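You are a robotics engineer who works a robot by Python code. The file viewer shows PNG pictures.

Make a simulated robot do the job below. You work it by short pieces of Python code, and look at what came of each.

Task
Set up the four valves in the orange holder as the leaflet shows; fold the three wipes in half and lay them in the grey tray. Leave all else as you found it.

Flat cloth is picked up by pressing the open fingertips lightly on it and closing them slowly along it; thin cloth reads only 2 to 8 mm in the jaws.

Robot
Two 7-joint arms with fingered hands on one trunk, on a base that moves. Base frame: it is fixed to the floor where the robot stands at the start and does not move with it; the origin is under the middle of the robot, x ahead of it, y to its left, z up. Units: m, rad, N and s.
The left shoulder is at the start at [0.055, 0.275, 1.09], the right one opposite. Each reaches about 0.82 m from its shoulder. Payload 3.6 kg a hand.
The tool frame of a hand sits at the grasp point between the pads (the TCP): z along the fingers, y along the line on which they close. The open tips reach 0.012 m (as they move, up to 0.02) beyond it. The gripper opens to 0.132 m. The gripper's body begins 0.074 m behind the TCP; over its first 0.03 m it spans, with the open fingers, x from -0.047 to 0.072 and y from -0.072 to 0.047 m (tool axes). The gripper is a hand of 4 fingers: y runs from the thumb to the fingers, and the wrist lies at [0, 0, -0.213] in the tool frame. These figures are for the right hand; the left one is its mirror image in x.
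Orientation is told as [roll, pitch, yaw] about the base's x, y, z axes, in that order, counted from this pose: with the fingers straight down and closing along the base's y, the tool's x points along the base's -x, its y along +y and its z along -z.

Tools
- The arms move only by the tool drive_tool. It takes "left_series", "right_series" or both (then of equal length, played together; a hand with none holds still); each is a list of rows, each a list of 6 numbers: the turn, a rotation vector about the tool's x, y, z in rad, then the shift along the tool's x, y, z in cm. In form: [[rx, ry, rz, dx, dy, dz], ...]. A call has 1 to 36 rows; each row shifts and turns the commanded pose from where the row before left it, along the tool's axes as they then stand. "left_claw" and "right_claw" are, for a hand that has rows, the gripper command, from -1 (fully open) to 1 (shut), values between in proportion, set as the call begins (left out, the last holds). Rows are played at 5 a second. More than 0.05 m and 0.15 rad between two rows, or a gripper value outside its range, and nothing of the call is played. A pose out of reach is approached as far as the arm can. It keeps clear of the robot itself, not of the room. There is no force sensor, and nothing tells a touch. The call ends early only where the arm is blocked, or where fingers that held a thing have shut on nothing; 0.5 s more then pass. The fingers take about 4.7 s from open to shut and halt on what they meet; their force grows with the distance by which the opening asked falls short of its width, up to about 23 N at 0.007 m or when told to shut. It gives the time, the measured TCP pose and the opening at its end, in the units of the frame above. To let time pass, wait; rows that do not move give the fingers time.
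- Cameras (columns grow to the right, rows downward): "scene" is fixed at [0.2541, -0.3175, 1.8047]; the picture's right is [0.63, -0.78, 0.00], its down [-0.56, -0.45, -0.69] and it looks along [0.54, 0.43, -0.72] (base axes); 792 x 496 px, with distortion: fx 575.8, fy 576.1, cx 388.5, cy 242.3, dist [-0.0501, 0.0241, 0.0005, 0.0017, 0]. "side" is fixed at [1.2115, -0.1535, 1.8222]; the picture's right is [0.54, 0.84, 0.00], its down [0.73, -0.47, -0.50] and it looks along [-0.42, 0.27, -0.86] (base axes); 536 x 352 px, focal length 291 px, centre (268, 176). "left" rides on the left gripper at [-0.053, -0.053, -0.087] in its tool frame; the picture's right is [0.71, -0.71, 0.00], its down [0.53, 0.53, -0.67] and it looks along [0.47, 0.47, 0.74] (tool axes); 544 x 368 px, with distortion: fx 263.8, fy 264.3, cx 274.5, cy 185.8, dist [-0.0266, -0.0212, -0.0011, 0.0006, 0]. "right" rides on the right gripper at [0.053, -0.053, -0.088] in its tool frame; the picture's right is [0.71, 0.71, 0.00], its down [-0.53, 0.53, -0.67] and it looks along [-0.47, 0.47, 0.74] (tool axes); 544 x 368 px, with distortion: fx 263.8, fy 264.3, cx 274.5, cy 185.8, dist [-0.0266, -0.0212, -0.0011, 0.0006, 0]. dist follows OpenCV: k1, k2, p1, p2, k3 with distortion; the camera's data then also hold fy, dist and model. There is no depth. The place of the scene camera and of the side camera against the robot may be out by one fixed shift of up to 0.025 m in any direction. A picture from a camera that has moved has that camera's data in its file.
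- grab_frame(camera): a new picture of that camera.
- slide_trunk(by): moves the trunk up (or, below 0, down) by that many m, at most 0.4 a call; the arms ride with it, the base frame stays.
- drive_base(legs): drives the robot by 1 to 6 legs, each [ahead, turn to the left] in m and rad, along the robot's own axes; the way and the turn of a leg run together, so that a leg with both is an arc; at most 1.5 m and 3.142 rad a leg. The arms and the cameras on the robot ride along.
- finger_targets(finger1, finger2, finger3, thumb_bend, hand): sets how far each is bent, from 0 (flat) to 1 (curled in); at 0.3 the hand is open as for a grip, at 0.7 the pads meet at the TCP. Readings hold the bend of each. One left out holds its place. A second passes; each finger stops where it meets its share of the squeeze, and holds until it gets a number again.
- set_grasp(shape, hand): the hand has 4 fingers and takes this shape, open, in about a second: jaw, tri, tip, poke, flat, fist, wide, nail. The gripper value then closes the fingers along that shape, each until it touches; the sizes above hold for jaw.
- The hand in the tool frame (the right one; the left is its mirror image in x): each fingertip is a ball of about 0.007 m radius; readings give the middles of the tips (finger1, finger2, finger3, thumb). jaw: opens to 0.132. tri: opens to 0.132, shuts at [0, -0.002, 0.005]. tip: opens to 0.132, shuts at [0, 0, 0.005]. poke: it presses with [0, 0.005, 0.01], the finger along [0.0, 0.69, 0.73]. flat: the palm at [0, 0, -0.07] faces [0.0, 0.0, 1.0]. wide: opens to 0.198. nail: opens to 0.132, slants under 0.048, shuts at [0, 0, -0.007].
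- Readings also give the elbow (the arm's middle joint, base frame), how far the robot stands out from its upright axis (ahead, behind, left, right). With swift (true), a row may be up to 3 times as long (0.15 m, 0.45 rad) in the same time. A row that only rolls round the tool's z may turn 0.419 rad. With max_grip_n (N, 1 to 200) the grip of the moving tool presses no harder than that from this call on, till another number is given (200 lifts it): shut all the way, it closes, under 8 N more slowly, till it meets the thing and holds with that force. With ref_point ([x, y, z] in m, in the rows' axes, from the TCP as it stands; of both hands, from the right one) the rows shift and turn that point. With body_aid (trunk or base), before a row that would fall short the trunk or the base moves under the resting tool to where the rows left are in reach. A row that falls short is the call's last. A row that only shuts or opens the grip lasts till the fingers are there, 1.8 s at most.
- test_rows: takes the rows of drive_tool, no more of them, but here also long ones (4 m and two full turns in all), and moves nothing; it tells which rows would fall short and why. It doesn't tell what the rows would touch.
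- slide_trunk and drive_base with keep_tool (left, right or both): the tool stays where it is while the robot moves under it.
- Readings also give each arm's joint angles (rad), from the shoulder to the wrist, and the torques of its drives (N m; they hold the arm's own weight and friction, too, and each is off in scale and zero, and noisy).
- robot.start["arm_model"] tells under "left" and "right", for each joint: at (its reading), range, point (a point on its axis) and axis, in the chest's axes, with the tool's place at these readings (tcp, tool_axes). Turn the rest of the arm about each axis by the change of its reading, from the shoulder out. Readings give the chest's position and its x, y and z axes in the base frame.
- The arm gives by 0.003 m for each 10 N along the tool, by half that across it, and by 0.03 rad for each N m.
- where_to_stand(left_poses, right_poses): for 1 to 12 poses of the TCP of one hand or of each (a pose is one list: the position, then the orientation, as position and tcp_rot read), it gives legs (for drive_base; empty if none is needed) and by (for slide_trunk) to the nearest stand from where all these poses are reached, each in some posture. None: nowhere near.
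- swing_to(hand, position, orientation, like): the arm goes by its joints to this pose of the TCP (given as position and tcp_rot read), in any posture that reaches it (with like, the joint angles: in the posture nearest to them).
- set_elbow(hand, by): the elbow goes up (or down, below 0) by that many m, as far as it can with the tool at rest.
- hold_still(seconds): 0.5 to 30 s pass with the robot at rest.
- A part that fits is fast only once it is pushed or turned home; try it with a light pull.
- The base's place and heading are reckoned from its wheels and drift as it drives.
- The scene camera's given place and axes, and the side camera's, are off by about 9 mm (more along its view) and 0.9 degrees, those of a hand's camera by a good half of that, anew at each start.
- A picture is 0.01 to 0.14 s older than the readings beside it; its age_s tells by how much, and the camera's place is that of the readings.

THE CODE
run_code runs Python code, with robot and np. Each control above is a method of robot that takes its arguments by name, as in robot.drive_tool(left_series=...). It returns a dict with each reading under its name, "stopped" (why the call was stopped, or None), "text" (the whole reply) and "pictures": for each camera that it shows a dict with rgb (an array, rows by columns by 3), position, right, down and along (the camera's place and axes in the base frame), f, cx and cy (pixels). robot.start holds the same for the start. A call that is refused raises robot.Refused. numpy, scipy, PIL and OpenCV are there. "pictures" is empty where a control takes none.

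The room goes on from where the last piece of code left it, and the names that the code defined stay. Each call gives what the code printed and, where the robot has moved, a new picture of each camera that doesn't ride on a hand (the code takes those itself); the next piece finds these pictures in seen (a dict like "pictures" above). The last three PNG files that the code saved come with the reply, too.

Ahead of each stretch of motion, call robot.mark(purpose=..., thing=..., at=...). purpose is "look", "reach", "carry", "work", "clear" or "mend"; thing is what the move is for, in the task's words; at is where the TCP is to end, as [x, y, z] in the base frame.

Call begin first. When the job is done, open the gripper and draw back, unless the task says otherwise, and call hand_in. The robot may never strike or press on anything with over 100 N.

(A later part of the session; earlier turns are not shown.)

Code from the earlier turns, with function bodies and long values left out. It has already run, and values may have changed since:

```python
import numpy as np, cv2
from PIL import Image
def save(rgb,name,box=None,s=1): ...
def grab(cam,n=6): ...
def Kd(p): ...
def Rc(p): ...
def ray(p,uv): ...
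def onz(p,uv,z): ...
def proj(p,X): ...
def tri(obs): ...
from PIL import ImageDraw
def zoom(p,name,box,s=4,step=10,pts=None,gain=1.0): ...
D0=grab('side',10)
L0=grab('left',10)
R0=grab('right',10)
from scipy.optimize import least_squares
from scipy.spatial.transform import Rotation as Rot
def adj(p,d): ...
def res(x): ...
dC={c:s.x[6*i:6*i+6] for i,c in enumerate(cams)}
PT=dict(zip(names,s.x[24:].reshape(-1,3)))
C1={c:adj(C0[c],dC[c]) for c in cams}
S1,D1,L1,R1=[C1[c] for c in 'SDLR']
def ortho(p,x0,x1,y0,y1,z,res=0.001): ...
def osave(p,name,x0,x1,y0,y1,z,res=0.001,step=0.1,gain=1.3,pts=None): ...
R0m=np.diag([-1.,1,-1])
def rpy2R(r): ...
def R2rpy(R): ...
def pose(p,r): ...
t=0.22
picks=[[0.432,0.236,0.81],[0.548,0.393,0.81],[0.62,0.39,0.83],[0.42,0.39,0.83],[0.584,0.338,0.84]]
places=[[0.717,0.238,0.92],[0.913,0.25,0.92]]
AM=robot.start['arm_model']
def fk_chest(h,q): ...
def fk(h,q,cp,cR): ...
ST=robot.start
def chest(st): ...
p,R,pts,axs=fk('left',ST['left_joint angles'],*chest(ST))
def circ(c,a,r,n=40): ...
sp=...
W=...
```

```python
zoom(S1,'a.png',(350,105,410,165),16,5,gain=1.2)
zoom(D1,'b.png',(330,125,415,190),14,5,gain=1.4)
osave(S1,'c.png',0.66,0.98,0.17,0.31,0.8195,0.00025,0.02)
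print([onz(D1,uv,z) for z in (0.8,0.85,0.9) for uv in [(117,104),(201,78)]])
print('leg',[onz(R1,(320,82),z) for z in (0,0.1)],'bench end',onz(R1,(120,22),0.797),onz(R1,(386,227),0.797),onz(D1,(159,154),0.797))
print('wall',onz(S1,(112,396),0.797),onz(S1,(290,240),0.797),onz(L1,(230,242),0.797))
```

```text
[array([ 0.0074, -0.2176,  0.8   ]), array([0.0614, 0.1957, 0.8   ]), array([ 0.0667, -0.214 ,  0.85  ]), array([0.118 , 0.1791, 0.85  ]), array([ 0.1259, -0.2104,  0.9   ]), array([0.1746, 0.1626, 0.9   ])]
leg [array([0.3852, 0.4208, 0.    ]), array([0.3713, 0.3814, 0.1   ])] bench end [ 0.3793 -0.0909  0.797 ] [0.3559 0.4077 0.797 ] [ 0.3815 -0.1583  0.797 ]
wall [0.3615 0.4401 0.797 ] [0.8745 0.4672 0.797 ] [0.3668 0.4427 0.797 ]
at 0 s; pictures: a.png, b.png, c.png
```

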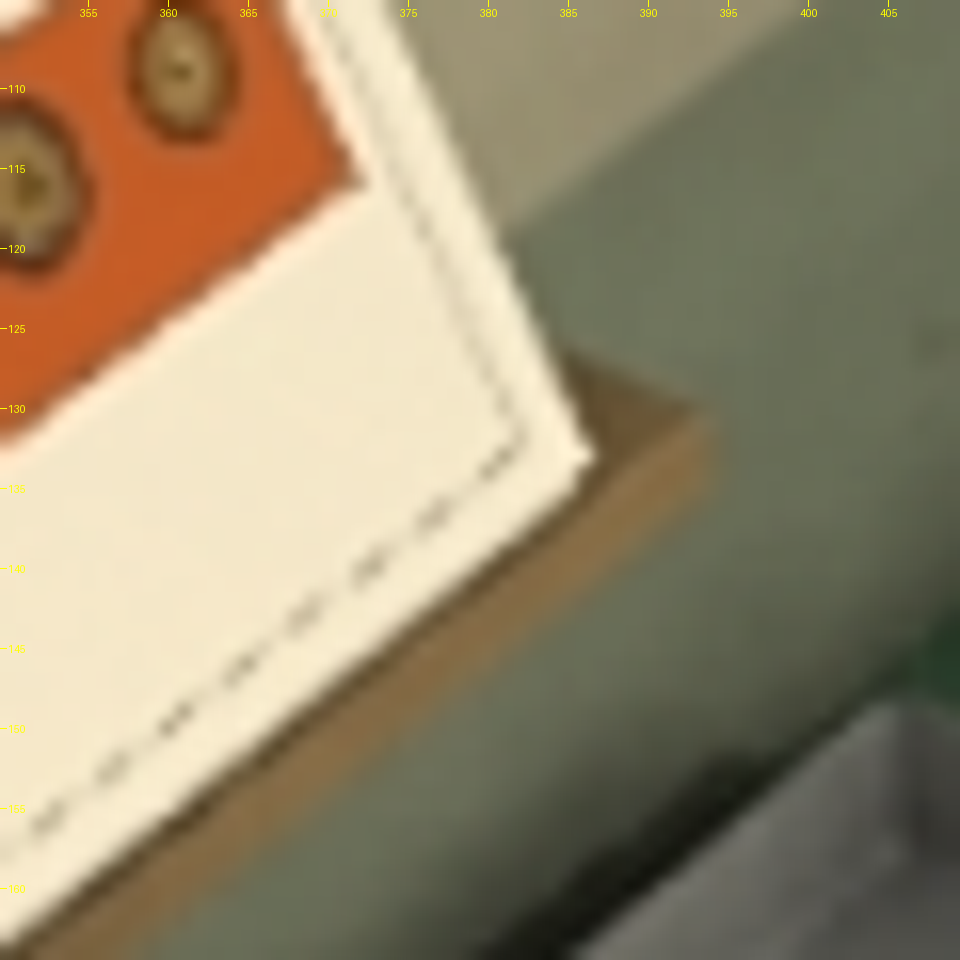

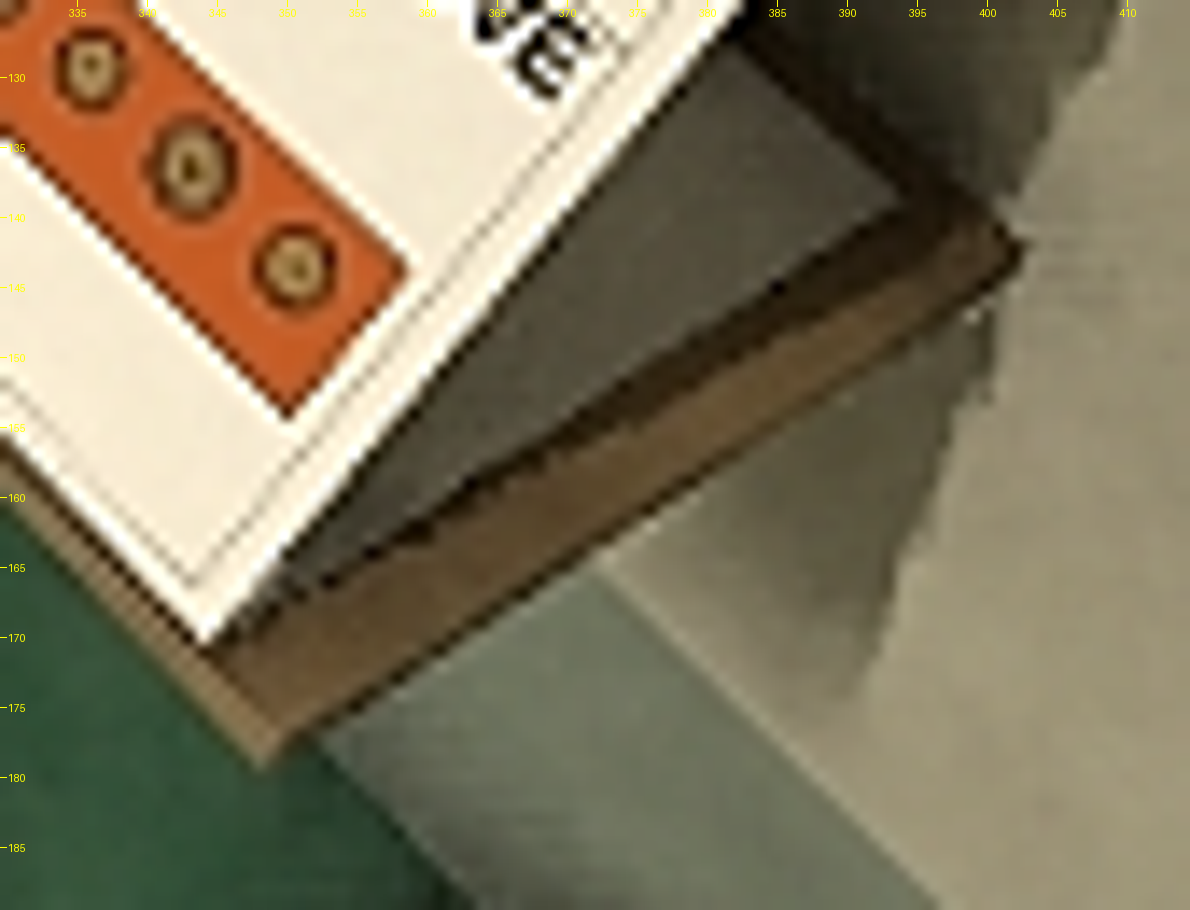

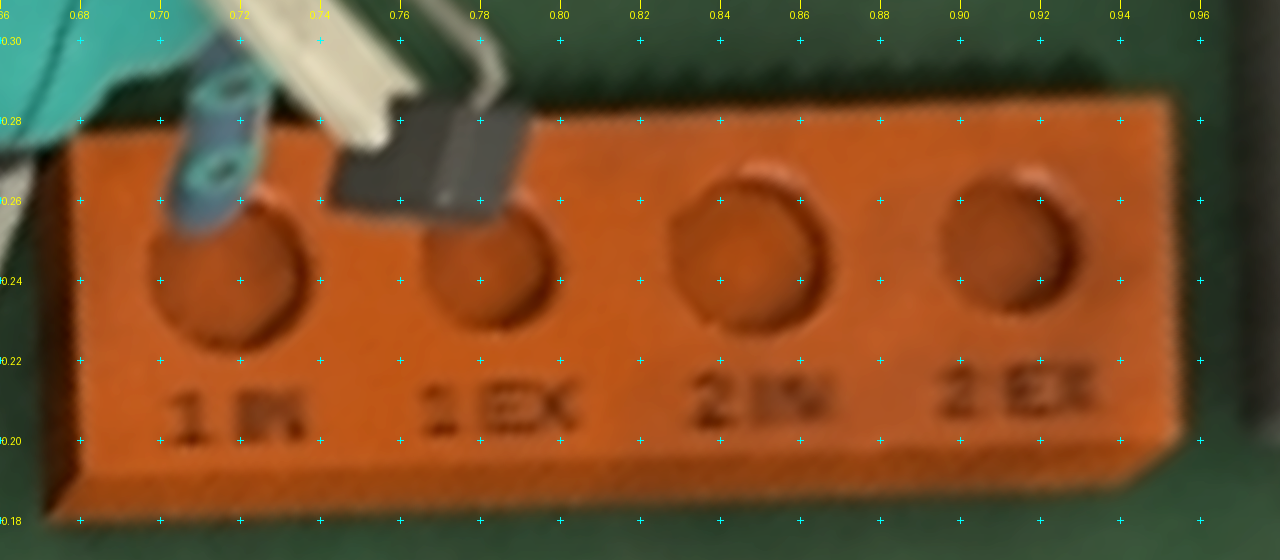

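```python
print(tri([(S1,(393.7,130.5)),(D1,(349.7,176.7))]),tri([(S1,(394,135)),(D1,(348.3,179.5))]))
def Rz(a): return Rot.from_euler('z',a).as_matrix()
def Rx(a): return Rot.from_euler('x',a).as_matrix()
def Ry(a): return Rot.from_euler('y',a).as_matrix()
d2r=np.pi/180
def ori(yaw,tilt=0,az=-90):
    # hand down with yaw, then leaned so that the wrist moves toward azimuth az (degrees)
    ax=np.array([-np.sin(az*d2r),np.cos(az*d2r),0])
    return Rot.from_rotvec(ax*tilt*d2r).as_matrix()@Rz(yaw*d2r)@R0m
print(ori(-45,12)[:,2])
cR0=chest(ST)[1]
def stand(x,y,hd,dz=0): return np.array([x,y,0])+Rz(hd*d2r)@np.array([0.015,0,1.0673+dz]),Rz(hd*d2r)@cR0
def ik(h,p,R,cp,cR,q0,ez=None,w=1.0):
    lim=np.array(AM[h]['range'])
    def f(q):
        pp,RR,pts,_=fk(h,q,cp,cR)
        r=list((pp-p)*100)+list(Rot.from_matrix(RR@R.T).as_rotvec()*20)
        if ez is not None: r.append((pts[3][2]-ez)*10*w)
        r+=list((q-q0)*0.01)
        return r
    s=least_squares(f,np.clip(q0,lim[:,0]+1e-3,lim[:,1]-1e-3),bounds=(lim[:,0],lim[:,1]))
    pp,RR,pts,axs=fk(h,s.x,cp,cR)
    return s.x,np.linalg.norm(pp-p),pts,axs
H=np.array([[0.7175,0.2425],[0.7825,0.2445],[0.8475,0.2465],[0.9125,0.2487]])
keys={'Sa':([0.479,0.27,0.84],ori(-45,12)),'Bb':([0.584,0.3375,0.84],ori(-45,12)),'Pb':([0.42,0.398,0.835],ori(-45,12)),'Pd':([0.619,0.391,0.835],ori(-45,12)),'Rd':([0.548,0.393,0.812],ori(-45,0)),'Ra':([0.432,0.236,0.812],ori(-45,0)),'h1':([*H[0],0.92],ori(-45,12)),'h4':([*H[3],0.92],ori(-45,12))}
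q0=np.array(ST['left_joint angles'])
for sx,sy,hd,dz in [(0.5,-0.42,0,0),(0.6,-0.42,0,0),(0.6,-0.44,10,0)]:
    cp,cR=stand(sx,sy,hd,dz); print('stand',sx,sy,hd)
    for k,(p,R) in keys.items():
        q,e,pts,axs=ik('left',np.array(p),R,cp,cR,q0,ez=1.09)
        print(k,np.round(q,2),round(e,4),'elbow',np.round(pts[3],3),'wrist',np.round(pts[5],3))
r=robot.test_rows(left_series=[[0,0,0,5,-5,5],[0,0,0,0,-10,0]]); print(r.keys(),r['text'])
```

```text
(array([1.0074, 0.2577, 1.1318]), [0.0015, 0.0015]) (array([1.0083, 0.2565, 1.1203]), [0.0004, 0.0004])
[-0.      0.2079 -0.9781]
stand 0.5 -0.42 0
Sa [ 0.7   2.57 -2.02  2.04 -1.2   0.35 -3.  ] 0.0091 elbow [0.435 0.068 1.279] wrist [0.493 0.219 1.038]
Bb [ 1.69  2.57 -2.13  1.7  -1.59  1.12 -2.91] 0.0008 elbow [0.381 0.111 1.139] wrist [0.585 0.294 1.048]
Pb [ 1.3   2.57 -2.29  1.58 -1.48  0.66 -3.  ] 0.0194 elbow [0.38  0.092 1.195] wrist [0.463 0.309 1.023]
Pd [ 2.02  2.45 -2.28  1.4  -1.66  1.22 -3.  ] 0.0012 elbow [0.424 0.139 1.102] wrist [0.62  0.344 1.043]
Rd [ 1.93  2.51 -2.31  1.38 -1.57  1.22 -3.  ] 0.0191 elbow [0.404 0.129 1.107] wrist [0.572 0.349 1.022]
Ra [ 0.87  2.57 -2.21  2.04 -1.27  0.47 -3.  ] 0.0181 elbow [0.411 0.073 1.258] wrist [0.469 0.209 1.009]
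h1 [ 2.19  2.46 -2.06  1.96 -1.76  1.68 -2.47] 0.0 elbow [0.436 0.144 1.09 ] wrist [0.717 0.198 1.128]
h4 [ 0.63  1.58 -0.42  1.35 -1.76  1.69 -2.43] 0.0 elbow [0.629 0.163 1.09 ] wrist [0.912 0.204 1.128]
stand 0.6 -0.42 0
Sa [-1.15  2.27 -1.31  1.92 -1.6  -0.98 -2.23] 0.0003 elbow [0.713 0.135 1.192] wrist [0.479 0.226 1.048]
Bb [ 1.15  2.57 -2.13  1.77 -1.35  0.69 -3.  ] 0.0091 elbow [0.491 0.086 1.221] wrist [0.605 0.28  1.04 ]
Pb [ 0.1   1.85 -2.57  1.13 -1.93 -1.07 -1.78] 0.0008 elbow [0.618 0.168 1.138] wrist [0.419 0.355 1.043]
Pd [ 1.63  2.57 -2.2   1.54 -1.57  1.   -3.  ] 0.0095 elbow [0.478 0.108 1.146] wrist [0.636 0.325 1.037]
Rd [ 1.61  2.57 -2.31  1.48 -1.51  0.99 -3.  ] 0.0276 elbow [0.476 0.106 1.148] wrist [0.599 0.331 1.013]
Ra [ 0.79  2.57 -2.49  2.03 -1.44  0.15 -3.  ] 0.0248 elbow [0.512 0.067 1.265] wrist [0.481 0.178 0.999]
h1 [ 1.26  2.57 -1.66  2.05 -1.42  1.21 -2.62] 0.0125 elbow [0.493 0.09  1.217] wrist [0.74  0.208 1.125]
h4 [ 2.71  2.23 -2.57  1.68 -1.79  1.66 -2.41] 0.0003 elbow [0.626 0.164 1.1  ] wrist [0.912 0.204 1.128]
stand 0.6 -0.44 10
Sa [ 0.94  2.57 -2.05  1.97 -1.4   0.52 -3.  ] 0.011 elbow [0.424 0.033 1.251] wrist [0.502 0.211 1.036]
Bb [ 1.81  2.52 -2.17  1.66 -1.65  1.15 -3.  ] 0.0034 elbow [0.404 0.078 1.125] wrist [0.59  0.286 1.047]
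Pb [ 1.37  2.48 -2.29  1.54 -1.59  0.63 -3.  ] 0.0258 elbow [0.408 0.064 1.183] wrist [0.473 0.292 1.016]
Pd [ 1.94  2.32 -2.33  1.43 -1.6   1.09 -3.  ] 0.0077 elbow [0.457 0.113 1.127] wrist [0.63  0.329 1.039]
Rd [ 1.92  2.38 -2.38  1.39 -1.57  1.12 -3.  ] 0.0263 elbow [0.441 0.105 1.121] wrist [0.586 0.333 1.018]
Ra [ 1.03  2.57 -2.21  1.97 -1.44  0.6  -3.  ] 0.021 elbow [0.411 0.034 1.236] wrist [0.48  0.198 1.007]
h1 [ 2.22  2.44 -2.09  1.98 -1.76  1.65 -2.6 ] 0.0 elbow [0.445 0.108 1.09 ] wrist [0.717 0.198 1.128]
h4 [ 0.67  1.57 -0.44  1.49 -1.74  1.68 -2.45] 0.0 elbow [0.63  0.156 1.09 ] wrist [0.912 0.204 1.128]
dict_keys(['stopped', 'text', 'every row is in reach', 'left fingertips at the last pose, as now bent (base frame)', 'pictures']) every row is in reach
left fingertips at the last pose, as now bent (base frame): [[0.567, -0.001, 0.957], [0.494, 0.072, 0.958], [0.421, -0.001, 0.959], [0.494, -0.074, 0.958]]
at 0 s; pictures: scene, side
```

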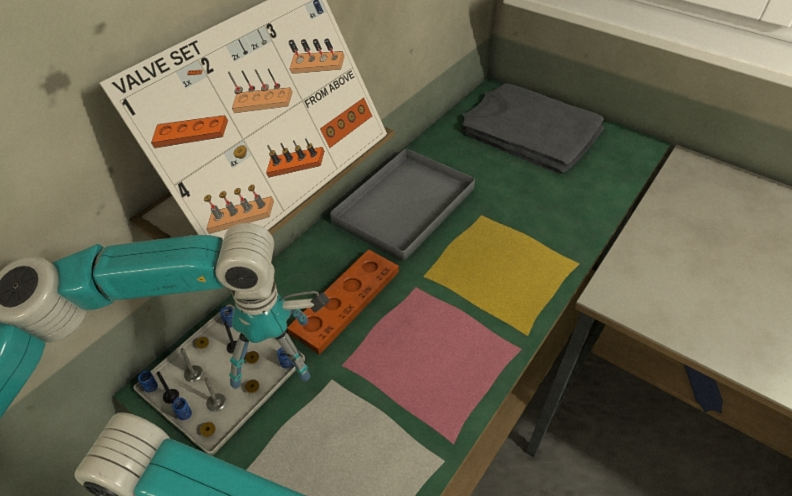

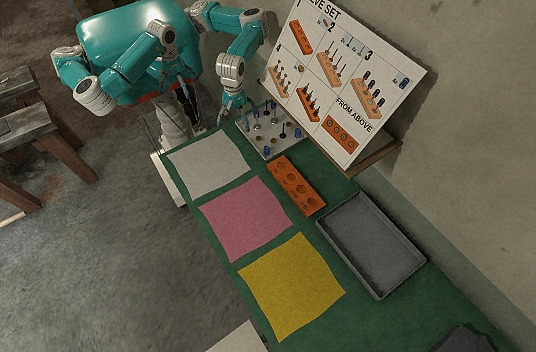

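```python
def row_between(p0,R0_,p1,R1_):
    return list(Rot.from_matrix(R0_.T@R1_).as_rotvec())+list(R0_.T@(np.array(p1)-p0)*100)
pL=np.array(ST['left_position']);RL=rpy2R(ST['left_tcp_rot'])
for x in (0.62,0.66,0.7,0.75,0.8,0.85,0.9):
    r=robot.test_rows(left_series=[row_between(pL,RL,[x,0.25,0.81],ori(0,0))]); print(x,r['text'][:600]);print()
```

```text
0.62 every row is in reach
left fingertips at the last pose, as now bent (base frame): [[0.692, 0.25, 0.807], [0.619, 0.323, 0.806], [0.546, 0.25, 0.806], [0.619, 0.177, 0.806]]

0.66 left hand would fall short: row 1 (row 1: the arm is stretched; short by 0.007 m and 0.0 rad; the last pose is in reach with the trunk moved by -0.05 m; with body_aid the robot looks for a place from which the rows are in reach)
left fingertips at the last pose, as now bent (base frame): [[0.732, 0.25, 0.807], [0.659, 0.323, 0.807], [0.586, 0.25, 0.806], [0.659, 0.177, 0.807]]

0.7 left hand would fall short: row 1 (row 1: the arm is stretched; short by 0.076 m and 0.0 rad; no clear posture reaches the last pose from here; it does with the base 0.1 m ahead and 0.0 to the left; it does with the tool turned by [0.0, -0.524, 0.0] rad about the base axes; with body_aid the robot looks for a place from which the rows are in reach)
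left fingertips at the last pose, as now bent (base frame): [[0.772, 0.25, 0.807], [0.699, 0.323, 0.807], [0.626, 0.25, 0.806], [0.699, 0.177, 0.807]]

0.75 left hand would fall short: row 1 (row 1: the arm is stretched; short by 0.143 m and 0.0 rad; no clear posture reaches the last pose from here; it does with the base 0.2 m ahead and 0.0 to the left; with body_aid the robot looks for a place from which the rows are in reach)
left fingertips at the last pose, as now bent (base frame): [[0.822, 0.25, 0.807], [0.749, 0.323, 0.807], [0.676, 0.25, 0.807], [0.749, 0.177, 0.807]]

0.8 left hand would fall short: row 1 (row 1: the arm is stretched; short by 0.201 m and 0.0 rad; no clear posture reaches the last pose from here; it does with the base 0.2 m ahead and 0.0 to the left; with body_aid the robot looks for a place from which the rows are in reach)
left fingertips at the last pose, as now bent (base frame): [[0.872, 0.25, 0.807], [0.799, 0.323, 0.807], [0.726, 0.25, 0.807], [0.799, 0.177, 0.807]]

0.85 left hand would fall short: row 1 (row 1: the arm is stretched; short by 0.252 m and 0.0 rad; no clear posture reaches the last pose from here; it does with the base 0.3 m ahead and 0.0 to the left; with body_aid the robot looks for a place from which the rows are in reach)
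left fingertips at the last pose, as now bent (base frame): [[0.922, 0.25, 0.807], [0.849, 0.323, 0.807], [0.776, 0.25, 0.807], [0.849, 0.177, 0.807]]

0.9 left hand would fall short: row 1 (row 1: the arm is stretched; short by 0.303 m and 0.0 rad; no clear posture reaches the last pose from here; it does with the base 0.3 m ahead and 0.0 to the left; with body_aid the robot looks for a place from which the rows are in reach)
left fingertips at the last pose, as now bent (base frame): [[0.972, 0.25, 0.807], [0.899, 0.323, 0.807], [0.826, 0.25, 0.807], [0.899, 0.177, 0.807]]
at 0 s; pictures: scene, side
```

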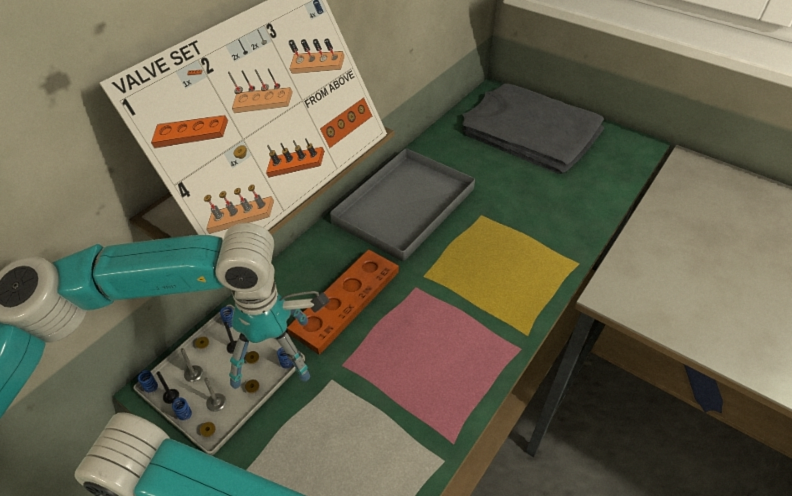

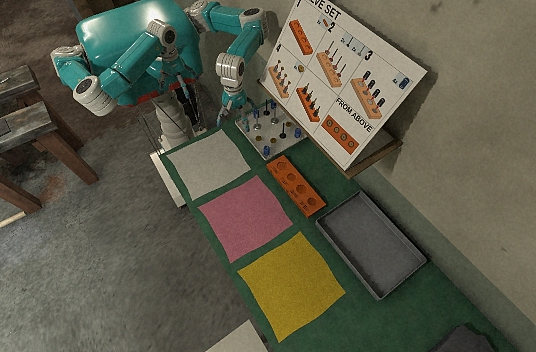

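```python
keys={'Sa':([0.479,0.27,0.84],ori(45,12)),'Bb':([0.584,0.3375,0.84],ori(45,12)),'Pb':([0.42,0.398,0.835],ori(45,12)),'Pd':([0.619,0.391,0.835],ori(45,12)),'Rd':([0.548,0.393,0.812],ori(45,0)),'Ra':([0.432,0.236,0.812],ori(45,0)),'h1':([*H[0],0.93],ori(45,12)),'h1l':([*H[0],0.85],ori(45,12)),'h2':([*H[1],0.93],ori(45,12)),'h3':([*H[2],0.93],ori(45,12)),'h4':([*H[3],0.93],ori(45,12)),'h4l':([*H[3],0.85],ori(45,12))}
q0=np.array([0.8,0.9,-1.0,1.8,1.5,-1.6,0.3])
for sx,sy,hd,dz,ez in [(0.125,-0.075,90,0,1.03),(0.125,-0.075,90,0.06,1.06),(0.125,-0.075,90,0,1.2),(0.125,0.0,90,0.06,1.06)]:
    cp,cR=stand(sx,sy,hd,dz); print('stand',sx,sy,hd,dz,ez)
    for k,(p,R) in keys.items():
        q,e,pts,axs=ik('right',np.array(p),R,cp,cR,q0,ez=ez)
        print(k,np.round(q,2),round(e,4),'elbow',np.round(pts[3],3),'wrist',np.round(pts[5],3),'ax6',np.round(axs[5],2))
ps=[pose(p,R2rpy(R)) for p,R in keys.values()]
print(robot.where_to_stand(right_poses=ps)['text'])
print(robot.where_to_stand(right_poses=ps[-2:]+ps[4:5])['text'])
print(onz(D1,(80,20),0),onz(D1,(120,8),0))
```

```text
stand 0.125 -0.075 90 0 1.03
Sa [ 0.42  1.42 -0.36  2.41  1.29 -1.53  0.22] 0.0 elbow [0.707 0.049 1.03 ] wrist [0.479 0.226 1.048] ax6 [0.53 0.83 0.18]
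Bb [ 0.32  1.43 -0.22  2.    1.36 -1.47 -0.23] 0.0 elbow [0.711 0.034 1.03 ] wrist [0.584 0.293 1.048] ax6 [0.85 0.52 0.11]
Pb [ 1.01  1.15 -0.9   1.98  1.26 -1.52  0.21] 0.0 elbow [0.645 0.172 1.03 ] wrist [0.42  0.354 1.043] ax6 [0.55 0.82 0.17]
Pd [ 0.54  1.39 -0.42  1.73  1.37 -1.44 -0.39] 0.0 elbow [0.701 0.069 1.03 ] wrist [0.619 0.347 1.043] ax6 [0.92 0.37 0.08]
Rd [ 0.86  1.27 -0.77  1.68  1.43 -1.57 -0.24] 0.0 elbow [0.673 0.132 1.03 ] wrist [0.548 0.393 1.025] ax6 [0.85 0.52 0.  ]
Ra [ 0.73  1.35 -0.77  2.42  1.39 -1.57  0.4 ] 0.0 elbow [0.688 0.102 1.03 ] wrist [0.432 0.236 1.025] ax6 [0.37 0.93 0.  ]
h1 [-0.32  1.38  0.74  1.88  1.5  -1.75 -0.68] 0.0 elbow [ 0.717 -0.07   1.03 ] wrist [0.717 0.198 1.138] ax6 [0.99 0.1  0.02]
h1l [-0.46  1.37  0.57  1.9   1.45 -1.47 -0.69] 0.0 elbow [ 0.715 -0.09   1.03 ] wrist [0.717 0.198 1.058] ax6 [1.   0.09 0.02]
h2 [-0.26  1.39  0.71  1.63  1.45 -1.76 -0.91] 0.0 elbow [ 0.718 -0.06   1.03 ] wrist [0.782 0.2   1.138] ax6 [ 0.99 -0.12 -0.03]
h3 [-0.09  1.4   0.63  1.33  1.36 -1.79 -1.16] 0.0 elbow [ 0.719 -0.033  1.03 ] wrist [0.847 0.202 1.138] ax6 [ 0.93 -0.35 -0.08]
h4 [ 0.29  1.37  0.55  0.92  1.05 -1.86 -1.49] 0.0 elbow [0.712 0.025 1.03 ] wrist [0.913 0.205 1.138] ax6 [ 0.76 -0.63 -0.13]
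h4l [ 0.06  1.43  0.28  0.94  1.42 -1.53 -1.43] 0.0 elbow [ 0.717 -0.007  1.03 ] wrist [0.913 0.205 1.058] ax6 [ 0.8  -0.59 -0.12]
stand 0.125 -0.075 90 0.06 1.06
Sa [ 0.35  1.35 -0.5   2.37  1.1  -1.44  0.21] 0.0 elbow [0.703 0.043 1.06 ] wrist [0.479 0.226 1.048] ax6 [0.54 0.82 0.17]
Bb [ 0.28  1.35 -0.31  1.97  1.23 -1.37 -0.24] 0.0 elbow [0.706 0.031 1.06 ] wrist [0.584 0.293 1.048] ax6 [0.85 0.51 0.11]
Pb [ 0.92  1.1  -0.96  1.93  1.14 -1.42  0.2 ] 0.0 elbow [0.641 0.168 1.06 ] wrist [0.42  0.354 1.043] ax6 [0.55 0.82 0.17]
Pd [ 0.48  1.31 -0.46  1.69  1.27 -1.34 -0.41] 0.0 elbow [0.696 0.068 1.06 ] wrist [0.619 0.347 1.043] ax6 [0.93 0.36 0.08]
Rd [ 0.78  1.2  -0.81  1.62  1.34 -1.47 -0.26] 0.0 elbow [0.667 0.131 1.06 ] wrist [0.548 0.393 1.025] ax6 [0.87 0.5  0.  ]
Ra [ 0.65  1.28 -0.89  2.35  1.2  -1.49  0.38] 0.0 elbow [0.684 0.098 1.06 ] wrist [0.432 0.236 1.025] ax6 [0.39 0.92 0.  ]
h1 [-0.33  1.29  0.62  1.91  1.39 -1.65 -0.71] 0.0 elbow [ 0.711 -0.08   1.06 ] wrist [0.717 0.198 1.138] ax6 [1.   0.08 0.02]
h1l [-0.4   1.29  0.41  1.87  1.33 -1.38 -0.71] 0.0 elbow [ 0.71  -0.091  1.06 ] wrist [0.717 0.198 1.058] ax6 [1.   0.07 0.02]
h2 [-0.27  1.29  0.62  1.66  1.37 -1.66 -0.93] 0.0 elbow [ 0.712 -0.069  1.06 ] wrist [0.782 0.2   1.138] ax6 [ 0.99 -0.14 -0.03]
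h3 [-0.12  1.31  0.58  1.36  1.31 -1.69 -1.17] 0.0 elbow [ 0.714 -0.042  1.06 ] wrist [0.847 0.202 1.138] ax6 [ 0.93 -0.37 -0.08]
h4 [ 0.2   1.29  0.54  0.95  1.07 -1.75 -1.48] 0.0 elbow [0.709 0.014 1.06 ] wrist [0.913 0.205 1.138] ax6 [ 0.77 -0.63 -0.13]
h4l [ 0.08  1.33  0.22  0.91  1.37 -1.43 -1.46] 0.0 elbow [ 0.712 -0.004  1.06 ] wrist [0.913 0.205 1.058] ax6 [ 0.78 -0.61 -0.13]
stand 0.125 -0.075 90 0 1.2
Sa [ 2.04  1.64 -2.3   2.43  1.3  -0.93  0.39] 0.0 elbow [0.677 0.078 1.2  ] wrist [0.479 0.226 1.048] ax6 [0.38 0.9  0.19]
Bb [ 2.1   1.67 -2.44  2.02  1.61 -0.82 -0.18] 0.0 elbow [0.68  0.066 1.2  ] wrist [0.584 0.293 1.048] ax6 [0.82 0.56 0.12]
Pb [ 1.91  1.2  -2.09  1.98  1.56 -0.87  0.32] 0.0 elbow [0.602 0.193 1.2  ] wrist [0.42  0.354 1.043] ax6 [0.45 0.87 0.19]
Pd [ 2.    1.53 -2.4   1.74  1.85 -0.76 -0.43] 0.0 elbow [0.664 0.108 1.2  ] wrist [0.619 0.347 1.043] ax6 [0.94 0.34 0.07]
Rd [ 1.94  1.27 -2.36  1.68  2.02 -0.87 -0.35] 0.0 elbow [0.62  0.174 1.2  ] wrist [0.548 0.393 1.025] ax6 [0.91 0.42 0.  ]
Ra [ 1.93  1.4  -2.22  2.42  1.46 -0.93  0.5 ] 0.0 elbow [0.643 0.144 1.2  ] wrist [0.432 0.236 1.025] ax6 [0.28 0.96 0.  ]
h1 [ 1.25  2.2  -1.42  1.94  1.92 -1.11 -0.8 ] 0.0 elbow [ 0.686 -0.083  1.2  ] wrist [0.717 0.198 1.138] ax6 [ 1.   -0.01 -0.  ]
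h1l [-1.15  1.69  0.9   1.86  1.71 -1.04 -0.7 ] 0.0002 elbow [ 0.71  -0.077  1.145] wrist [0.717 0.199 1.058] ax6 [1.   0.08 0.02]
h2 [-1.15  1.68  1.11  1.59  1.83 -1.3  -0.95] 0.0002 elbow [ 0.709 -0.079  1.149] wrist [0.783 0.201 1.138] ax6 [ 0.99 -0.16 -0.03]
h3 [-1.15  1.78  1.    1.27  1.97 -1.28 -1.21] 0.0002 elbow [ 0.708 -0.05   1.157] wrist [0.848 0.203 1.138] ax6 [ 0.91 -0.4  -0.09]
h4 [ 2.13  1.86 -2.57  0.92  2.28 -1.24 -1.58] 0.0001 elbow [0.699 0.013 1.176] wrist [0.913 0.205 1.138] ax6 [ 0.7  -0.7  -0.15]
h4l [ 1.77  1.76 -2.57  0.96  2.61 -0.99 -1.71] 0.0002 elbow [0.699 0.039 1.163] wrist [0.912 0.204 1.058] ax6 [ 0.6  -0.78 -0.17]
stand 0.125 0.0 90 0.06 1.06
Sa [-0.02  1.3  -0.18  2.51  1.09 -1.52  0.15] 0.012 elbow [0.707 0.053 1.036] wrist [0.491 0.246 1.046] ax6 [0.6  0.8  0.11]
Bb [-0.14  1.36  0.03  2.2   1.19 -1.38 -0.21] 0.0 elbow [0.713 0.035 1.06 ] wrist [0.584 0.293 1.048] ax6 [0.84 0.53 0.11]
Pb [ 0.78  1.21 -0.9   2.23  1.09 -1.45  0.36] 0.0 elbow [0.668 0.205 1.06 ] wrist [0.42  0.354 1.043] ax6 [0.42 0.89 0.19]
Pd [ 0.08  1.36 -0.14  1.95  1.25 -1.35 -0.35] 0.0 elbow [0.711 0.073 1.06 ] wrist [0.619 0.347 1.043] ax6 [0.91 0.41 0.09]
Rd [ 0.5   1.32 -0.61  1.93  1.31 -1.47 -0.15] 0.0 elbow [0.695 0.146 1.06 ] wrist [0.548 0.393 1.025] ax6 [0.8  0.59 0.  ]
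Ra [ 0.28  1.21 -0.59  2.51  1.12 -1.66  0.37] 0.0098 elbow [0.689 0.113 1.011] wrist [0.437 0.254 1.02 ] ax6 [ 0.41  0.91 -0.05]
h1 [-0.64  1.16  0.89  2.07  1.43 -1.65 -0.77] 0.0 elbow [ 0.694 -0.079  1.06 ] wrist [0.717 0.198 1.138] ax6 [1.   0.02 0.  ]
h1l [-0.7   1.16  0.66  2.03  1.33 -1.38 -0.78] 0.0 elbow [ 0.69 -0.09  1.06] wrist [0.717 0.198 1.058] ax6 [1. 0. 0.]
h2 [-0.58  1.19  0.89  1.82  1.42 -1.66 -0.98] 0.0 elbow [ 0.699 -0.065  1.06 ] wrist [0.782 0.2   1.138] ax6 [ 0.98 -0.19 -0.04]
h3 [-0.46  1.23  0.85  1.52  1.37 -1.68 -1.2 ] 0.0 elbow [ 0.706 -0.038  1.06 ] wrist [0.847 0.202 1.138] ax6 [ 0.92 -0.39 -0.08]
h4 [-0.23  1.28  0.79  1.16  1.24 -1.73 -1.46] 0.0 elbow [0.713 0.01  1.06 ] wrist [0.913 0.205 1.138] ax6 [ 0.78 -0.61 -0.13]
h4l [-0.33  1.29  0.53  1.12  1.43 -1.43 -1.46] 0.0 elbow [ 0.711 -0.004  1.06 ] wrist [0.913 0.205 1.058] ax6 [ 0.78 -0.61 -0.13]
legs: None
by: None
legs: [[0.0, 0.785], [0.1061, 0.0], [0.0, 0.785]]
by: 0.0
[-2.3104 -0.2252  0.    ] [-2.2987  0.198   0.    ]
at 0 s; pictures: scene, side
```

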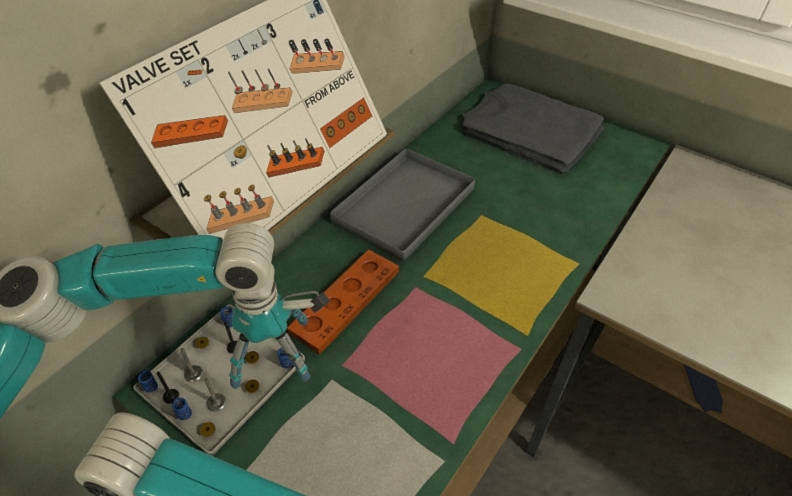

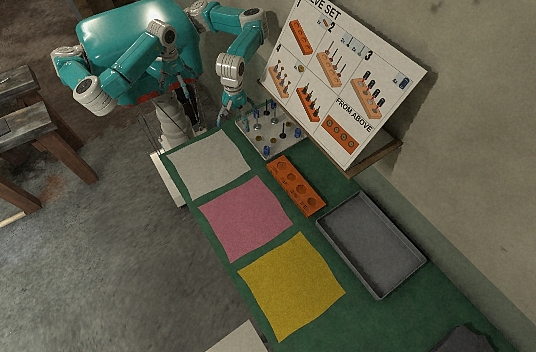

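```python
robot.mark(purpose='reach',thing='silver valve',at=[0.479,0.27,0.84])
r=robot.drive_base(legs=[[0,-1.28],[0.44,0],[0,2.851]])
print(r['text']); ST=r
```

```text
clock: 13.4
left_position: [0.0443, 0.1153, 1.012]
left_tcp_rot: [0.003, 0.011, 1.609]
left_grip_width: 0.1318
left_shape: jaw
left_bend: [0.3, 0.3, 0.3, 0.3]
left_fingertips: [[-0.0731, 0.0001, 0.0051], [-0.0002, 0.0728, 0.0051], [0.0727, 0.0001, 0.0041], [0.0, -0.0732, 0.005]]
left_joint angles: [1.817, 0.74, -1.316, 1.223, -1.312, 1.719, -0.681]
left_joint torques: [15.56, 1.22, 6.38, -0.37, -0.26, 0.06, -0.11]
left_elbow: [-0.1509, -0.0911, 1.179]
right_position: [0.1638, -0.1401, 1.0138]
right_tcp_rot: [0.001, 0.007, 1.609]
right_grip_width: 0.1318
right_shape: jaw
right_bend: [0.3, 0.3, 0.3, 0.3]
right_fingertips: [[0.0717, -0.0003, 0.005], [0.0008, 0.0731, 0.0053], [-0.0722, -0.0002, 0.0054], [-0.0002, -0.0727, 0.0058]]
right_joint angles: [1.826, 0.316, -0.981, 1.812, 1.829, -1.796, 0.354]
right_joint torques: [11.84, 4.63, 4.92, -0.85, 0.1, -0.07, -0.01]
right_elbow: [0.432, -0.0582, 1.1551]
trunk travel left (down, up): [-0.345, 0.331]
robot x, y, heading: [0.215, -0.4229, 1.611]
stands out: [0.63, 0.26, 0.42, 0.34]
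chest position: [0.2154, -0.4098, 1.0676]
chest axes: [[-0.0353, 0.9973, -0.0651], [-0.9994, -0.0353, 0.0005], [-0.0018, 0.0651, 0.9979]]
at 13 s; pictures: scene, side
```

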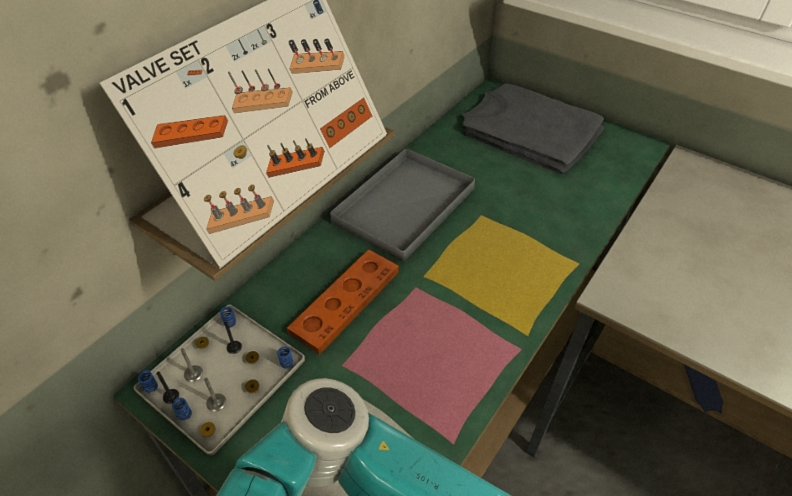

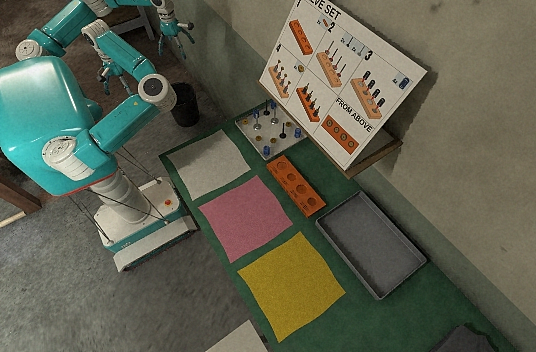

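```python
def G(cam,n=6):
    p=grab(cam,n); return adj(p,dC[{'scene':'S','side':'D','left':'L','right':'R'}[cam]])
S2=G('scene',12);D2=G('side',10);L2=G('left');R2=G('right')
bx,by,bh=ST['robot x, y, heading']
def rect(x0,x1,y0,y1,z,n=8):
    c=np.array([[x0,y0],[x1,y0],[x1,y1],[x0,y1],[x0,y0]]);P_=np.vstack([np.linspace(c[i],c[i+1],n,endpoint=False) for i in range(4)])
    return np.c_[P_,np.full(len(P_),z)]
B=rect(-0.25,0.25,-0.23,0.23,0.15)@Rz(bh).T+[bx,by,0]
zoom(D2,'a.png',(60,60,240,290),5,20,gain=1.5,pts=proj(D2,B))
pp=np.array([PT[k] for k in PT if k[0] in 'RSBPw'])
zoom(R2,'b.png',(0,0,544,368),2.3,40,gain=1.6,pts=proj(R2,np.vstack([pp,B])))
zoom(L2,'c.png',(0,0,544,368),2.3,40,gain=1.6)
print('bin',onz(D2,(187,120),0),onz(D2,(181,92),0.28))
```

```text
bin [-0.4625  0.1489  0.    ] [-0.4728  0.179   0.28  ]
at 13 s; pictures: a.png, b.png, c.png
```

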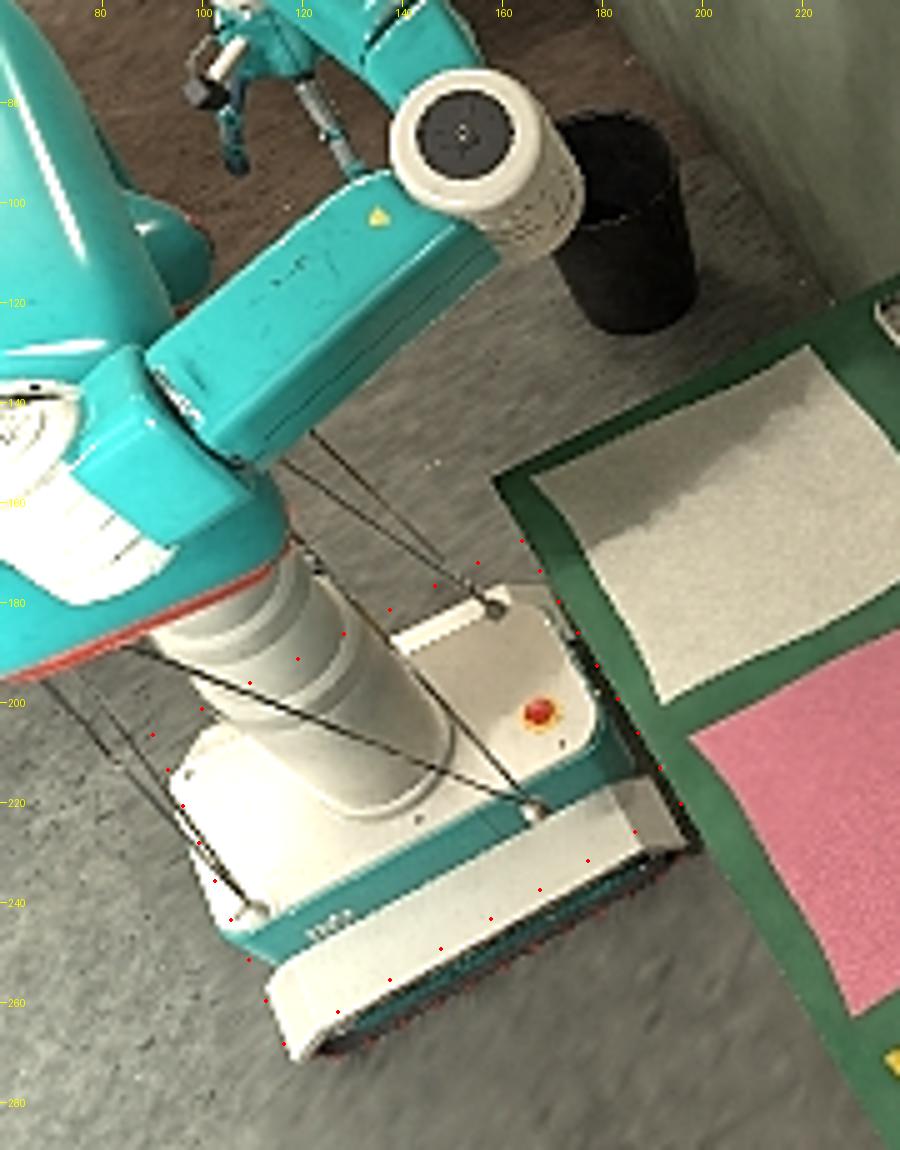

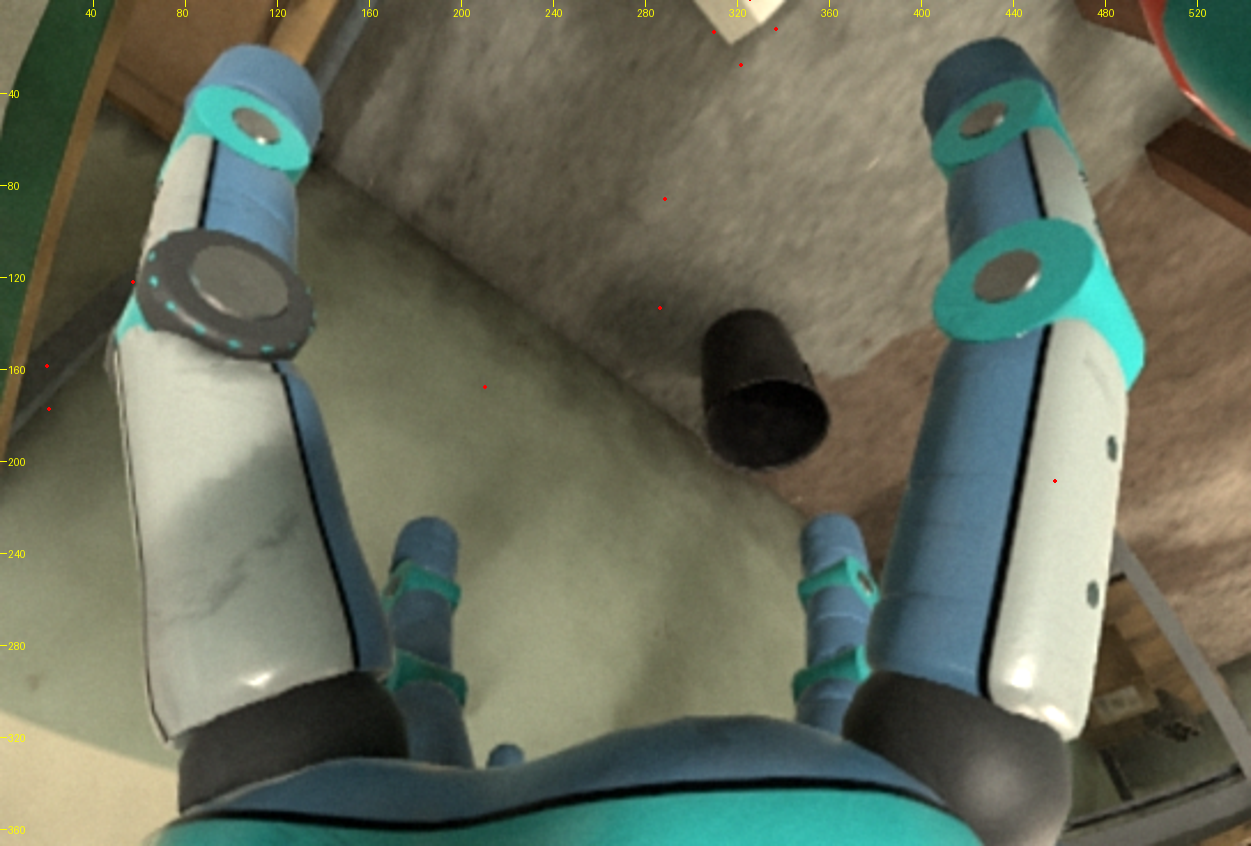

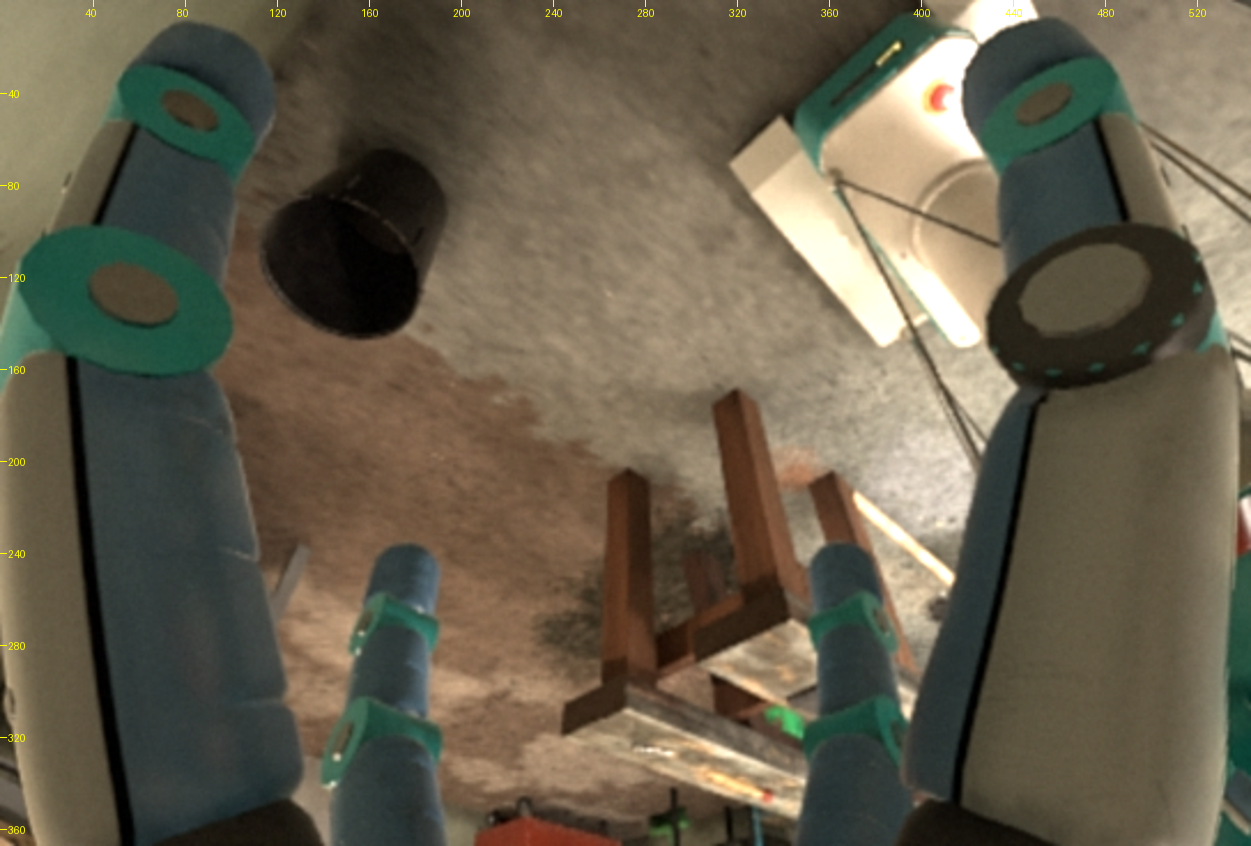

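```python
def meas(h,st=None):
    st=st or ST; return np.array(st[h+'_position']),rpy2R(st[h+'_tcp_rot'])
def cmd_pose(h):
    key=h+' fingertips at the last pose, as now bent (base frame)'
    ft=np.array(ST[h+'_fingertips']); A=[];B_=[]
    for d in ([0,0,0],[150,0,0],[-150,0,0],[0,150,0],[0,-150,0],[0,0,150],[0,0,-150]):
        r=robot.test_rows(**{h+'_series':[[0,0,0]+d]}); A.append(ft+np.array(d)/100); B_.append(np.array(r[key]))
    A=np.vstack(A);B_=np.vstack(B_);R=Rot.align_vectors(B_-B_.mean(0),A-A.mean(0))[0].as_matrix()
    return B_.mean(0)-R@A.mean(0),R
import time;t0=time.time()
p,R=cmd_pose('right');print(p,R2rpy(R),ST['right_position'],ST['right_tcp_rot'],time.time()-t0)
r=robot.test_rows(right_series=[[0,0,1.5708,10,0,0]]);print(np.mean(r['right fingertips at the last pose, as now bent (base frame)'],0)-p, R[:,0],R[:,1])
_,_,pts,axs=fk('right',ST['right_joint angles'],*chest(ST))
print(tri([(S2,(331,408.5)),(D2,(152,86))]),pts[3],axs[3],pts[3]+0.05*axs[3])
zoom(S2,'a.png',(110,270,420,470),4,20,gain=1.3)
zoom(S2,'b.png',(110,190,260,310),8,10,gain=1.5)
```

```text
[ 0.1631 -0.1397  1.0149] [0.002  0.0075 1.6108] [0.1638, -0.1401, 1.0138] [0.001, 0.007, 1.609] 9.605882406234741
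[ 0.0039 -0.1005 -0.0044] [ 0.04   -0.9992  0.0075] [-0.9992 -0.04    0.002 ]
(array([ 0.4665, -0.0758,  1.2004]), [0.0006, 0.0006]) [ 0.4321 -0.0592  1.1558] [ 0.3003 -0.1478  0.9424] [ 0.4471 -0.0666  1.203 ]
at 13 s; pictures: scene, side, a.png, b.png
```

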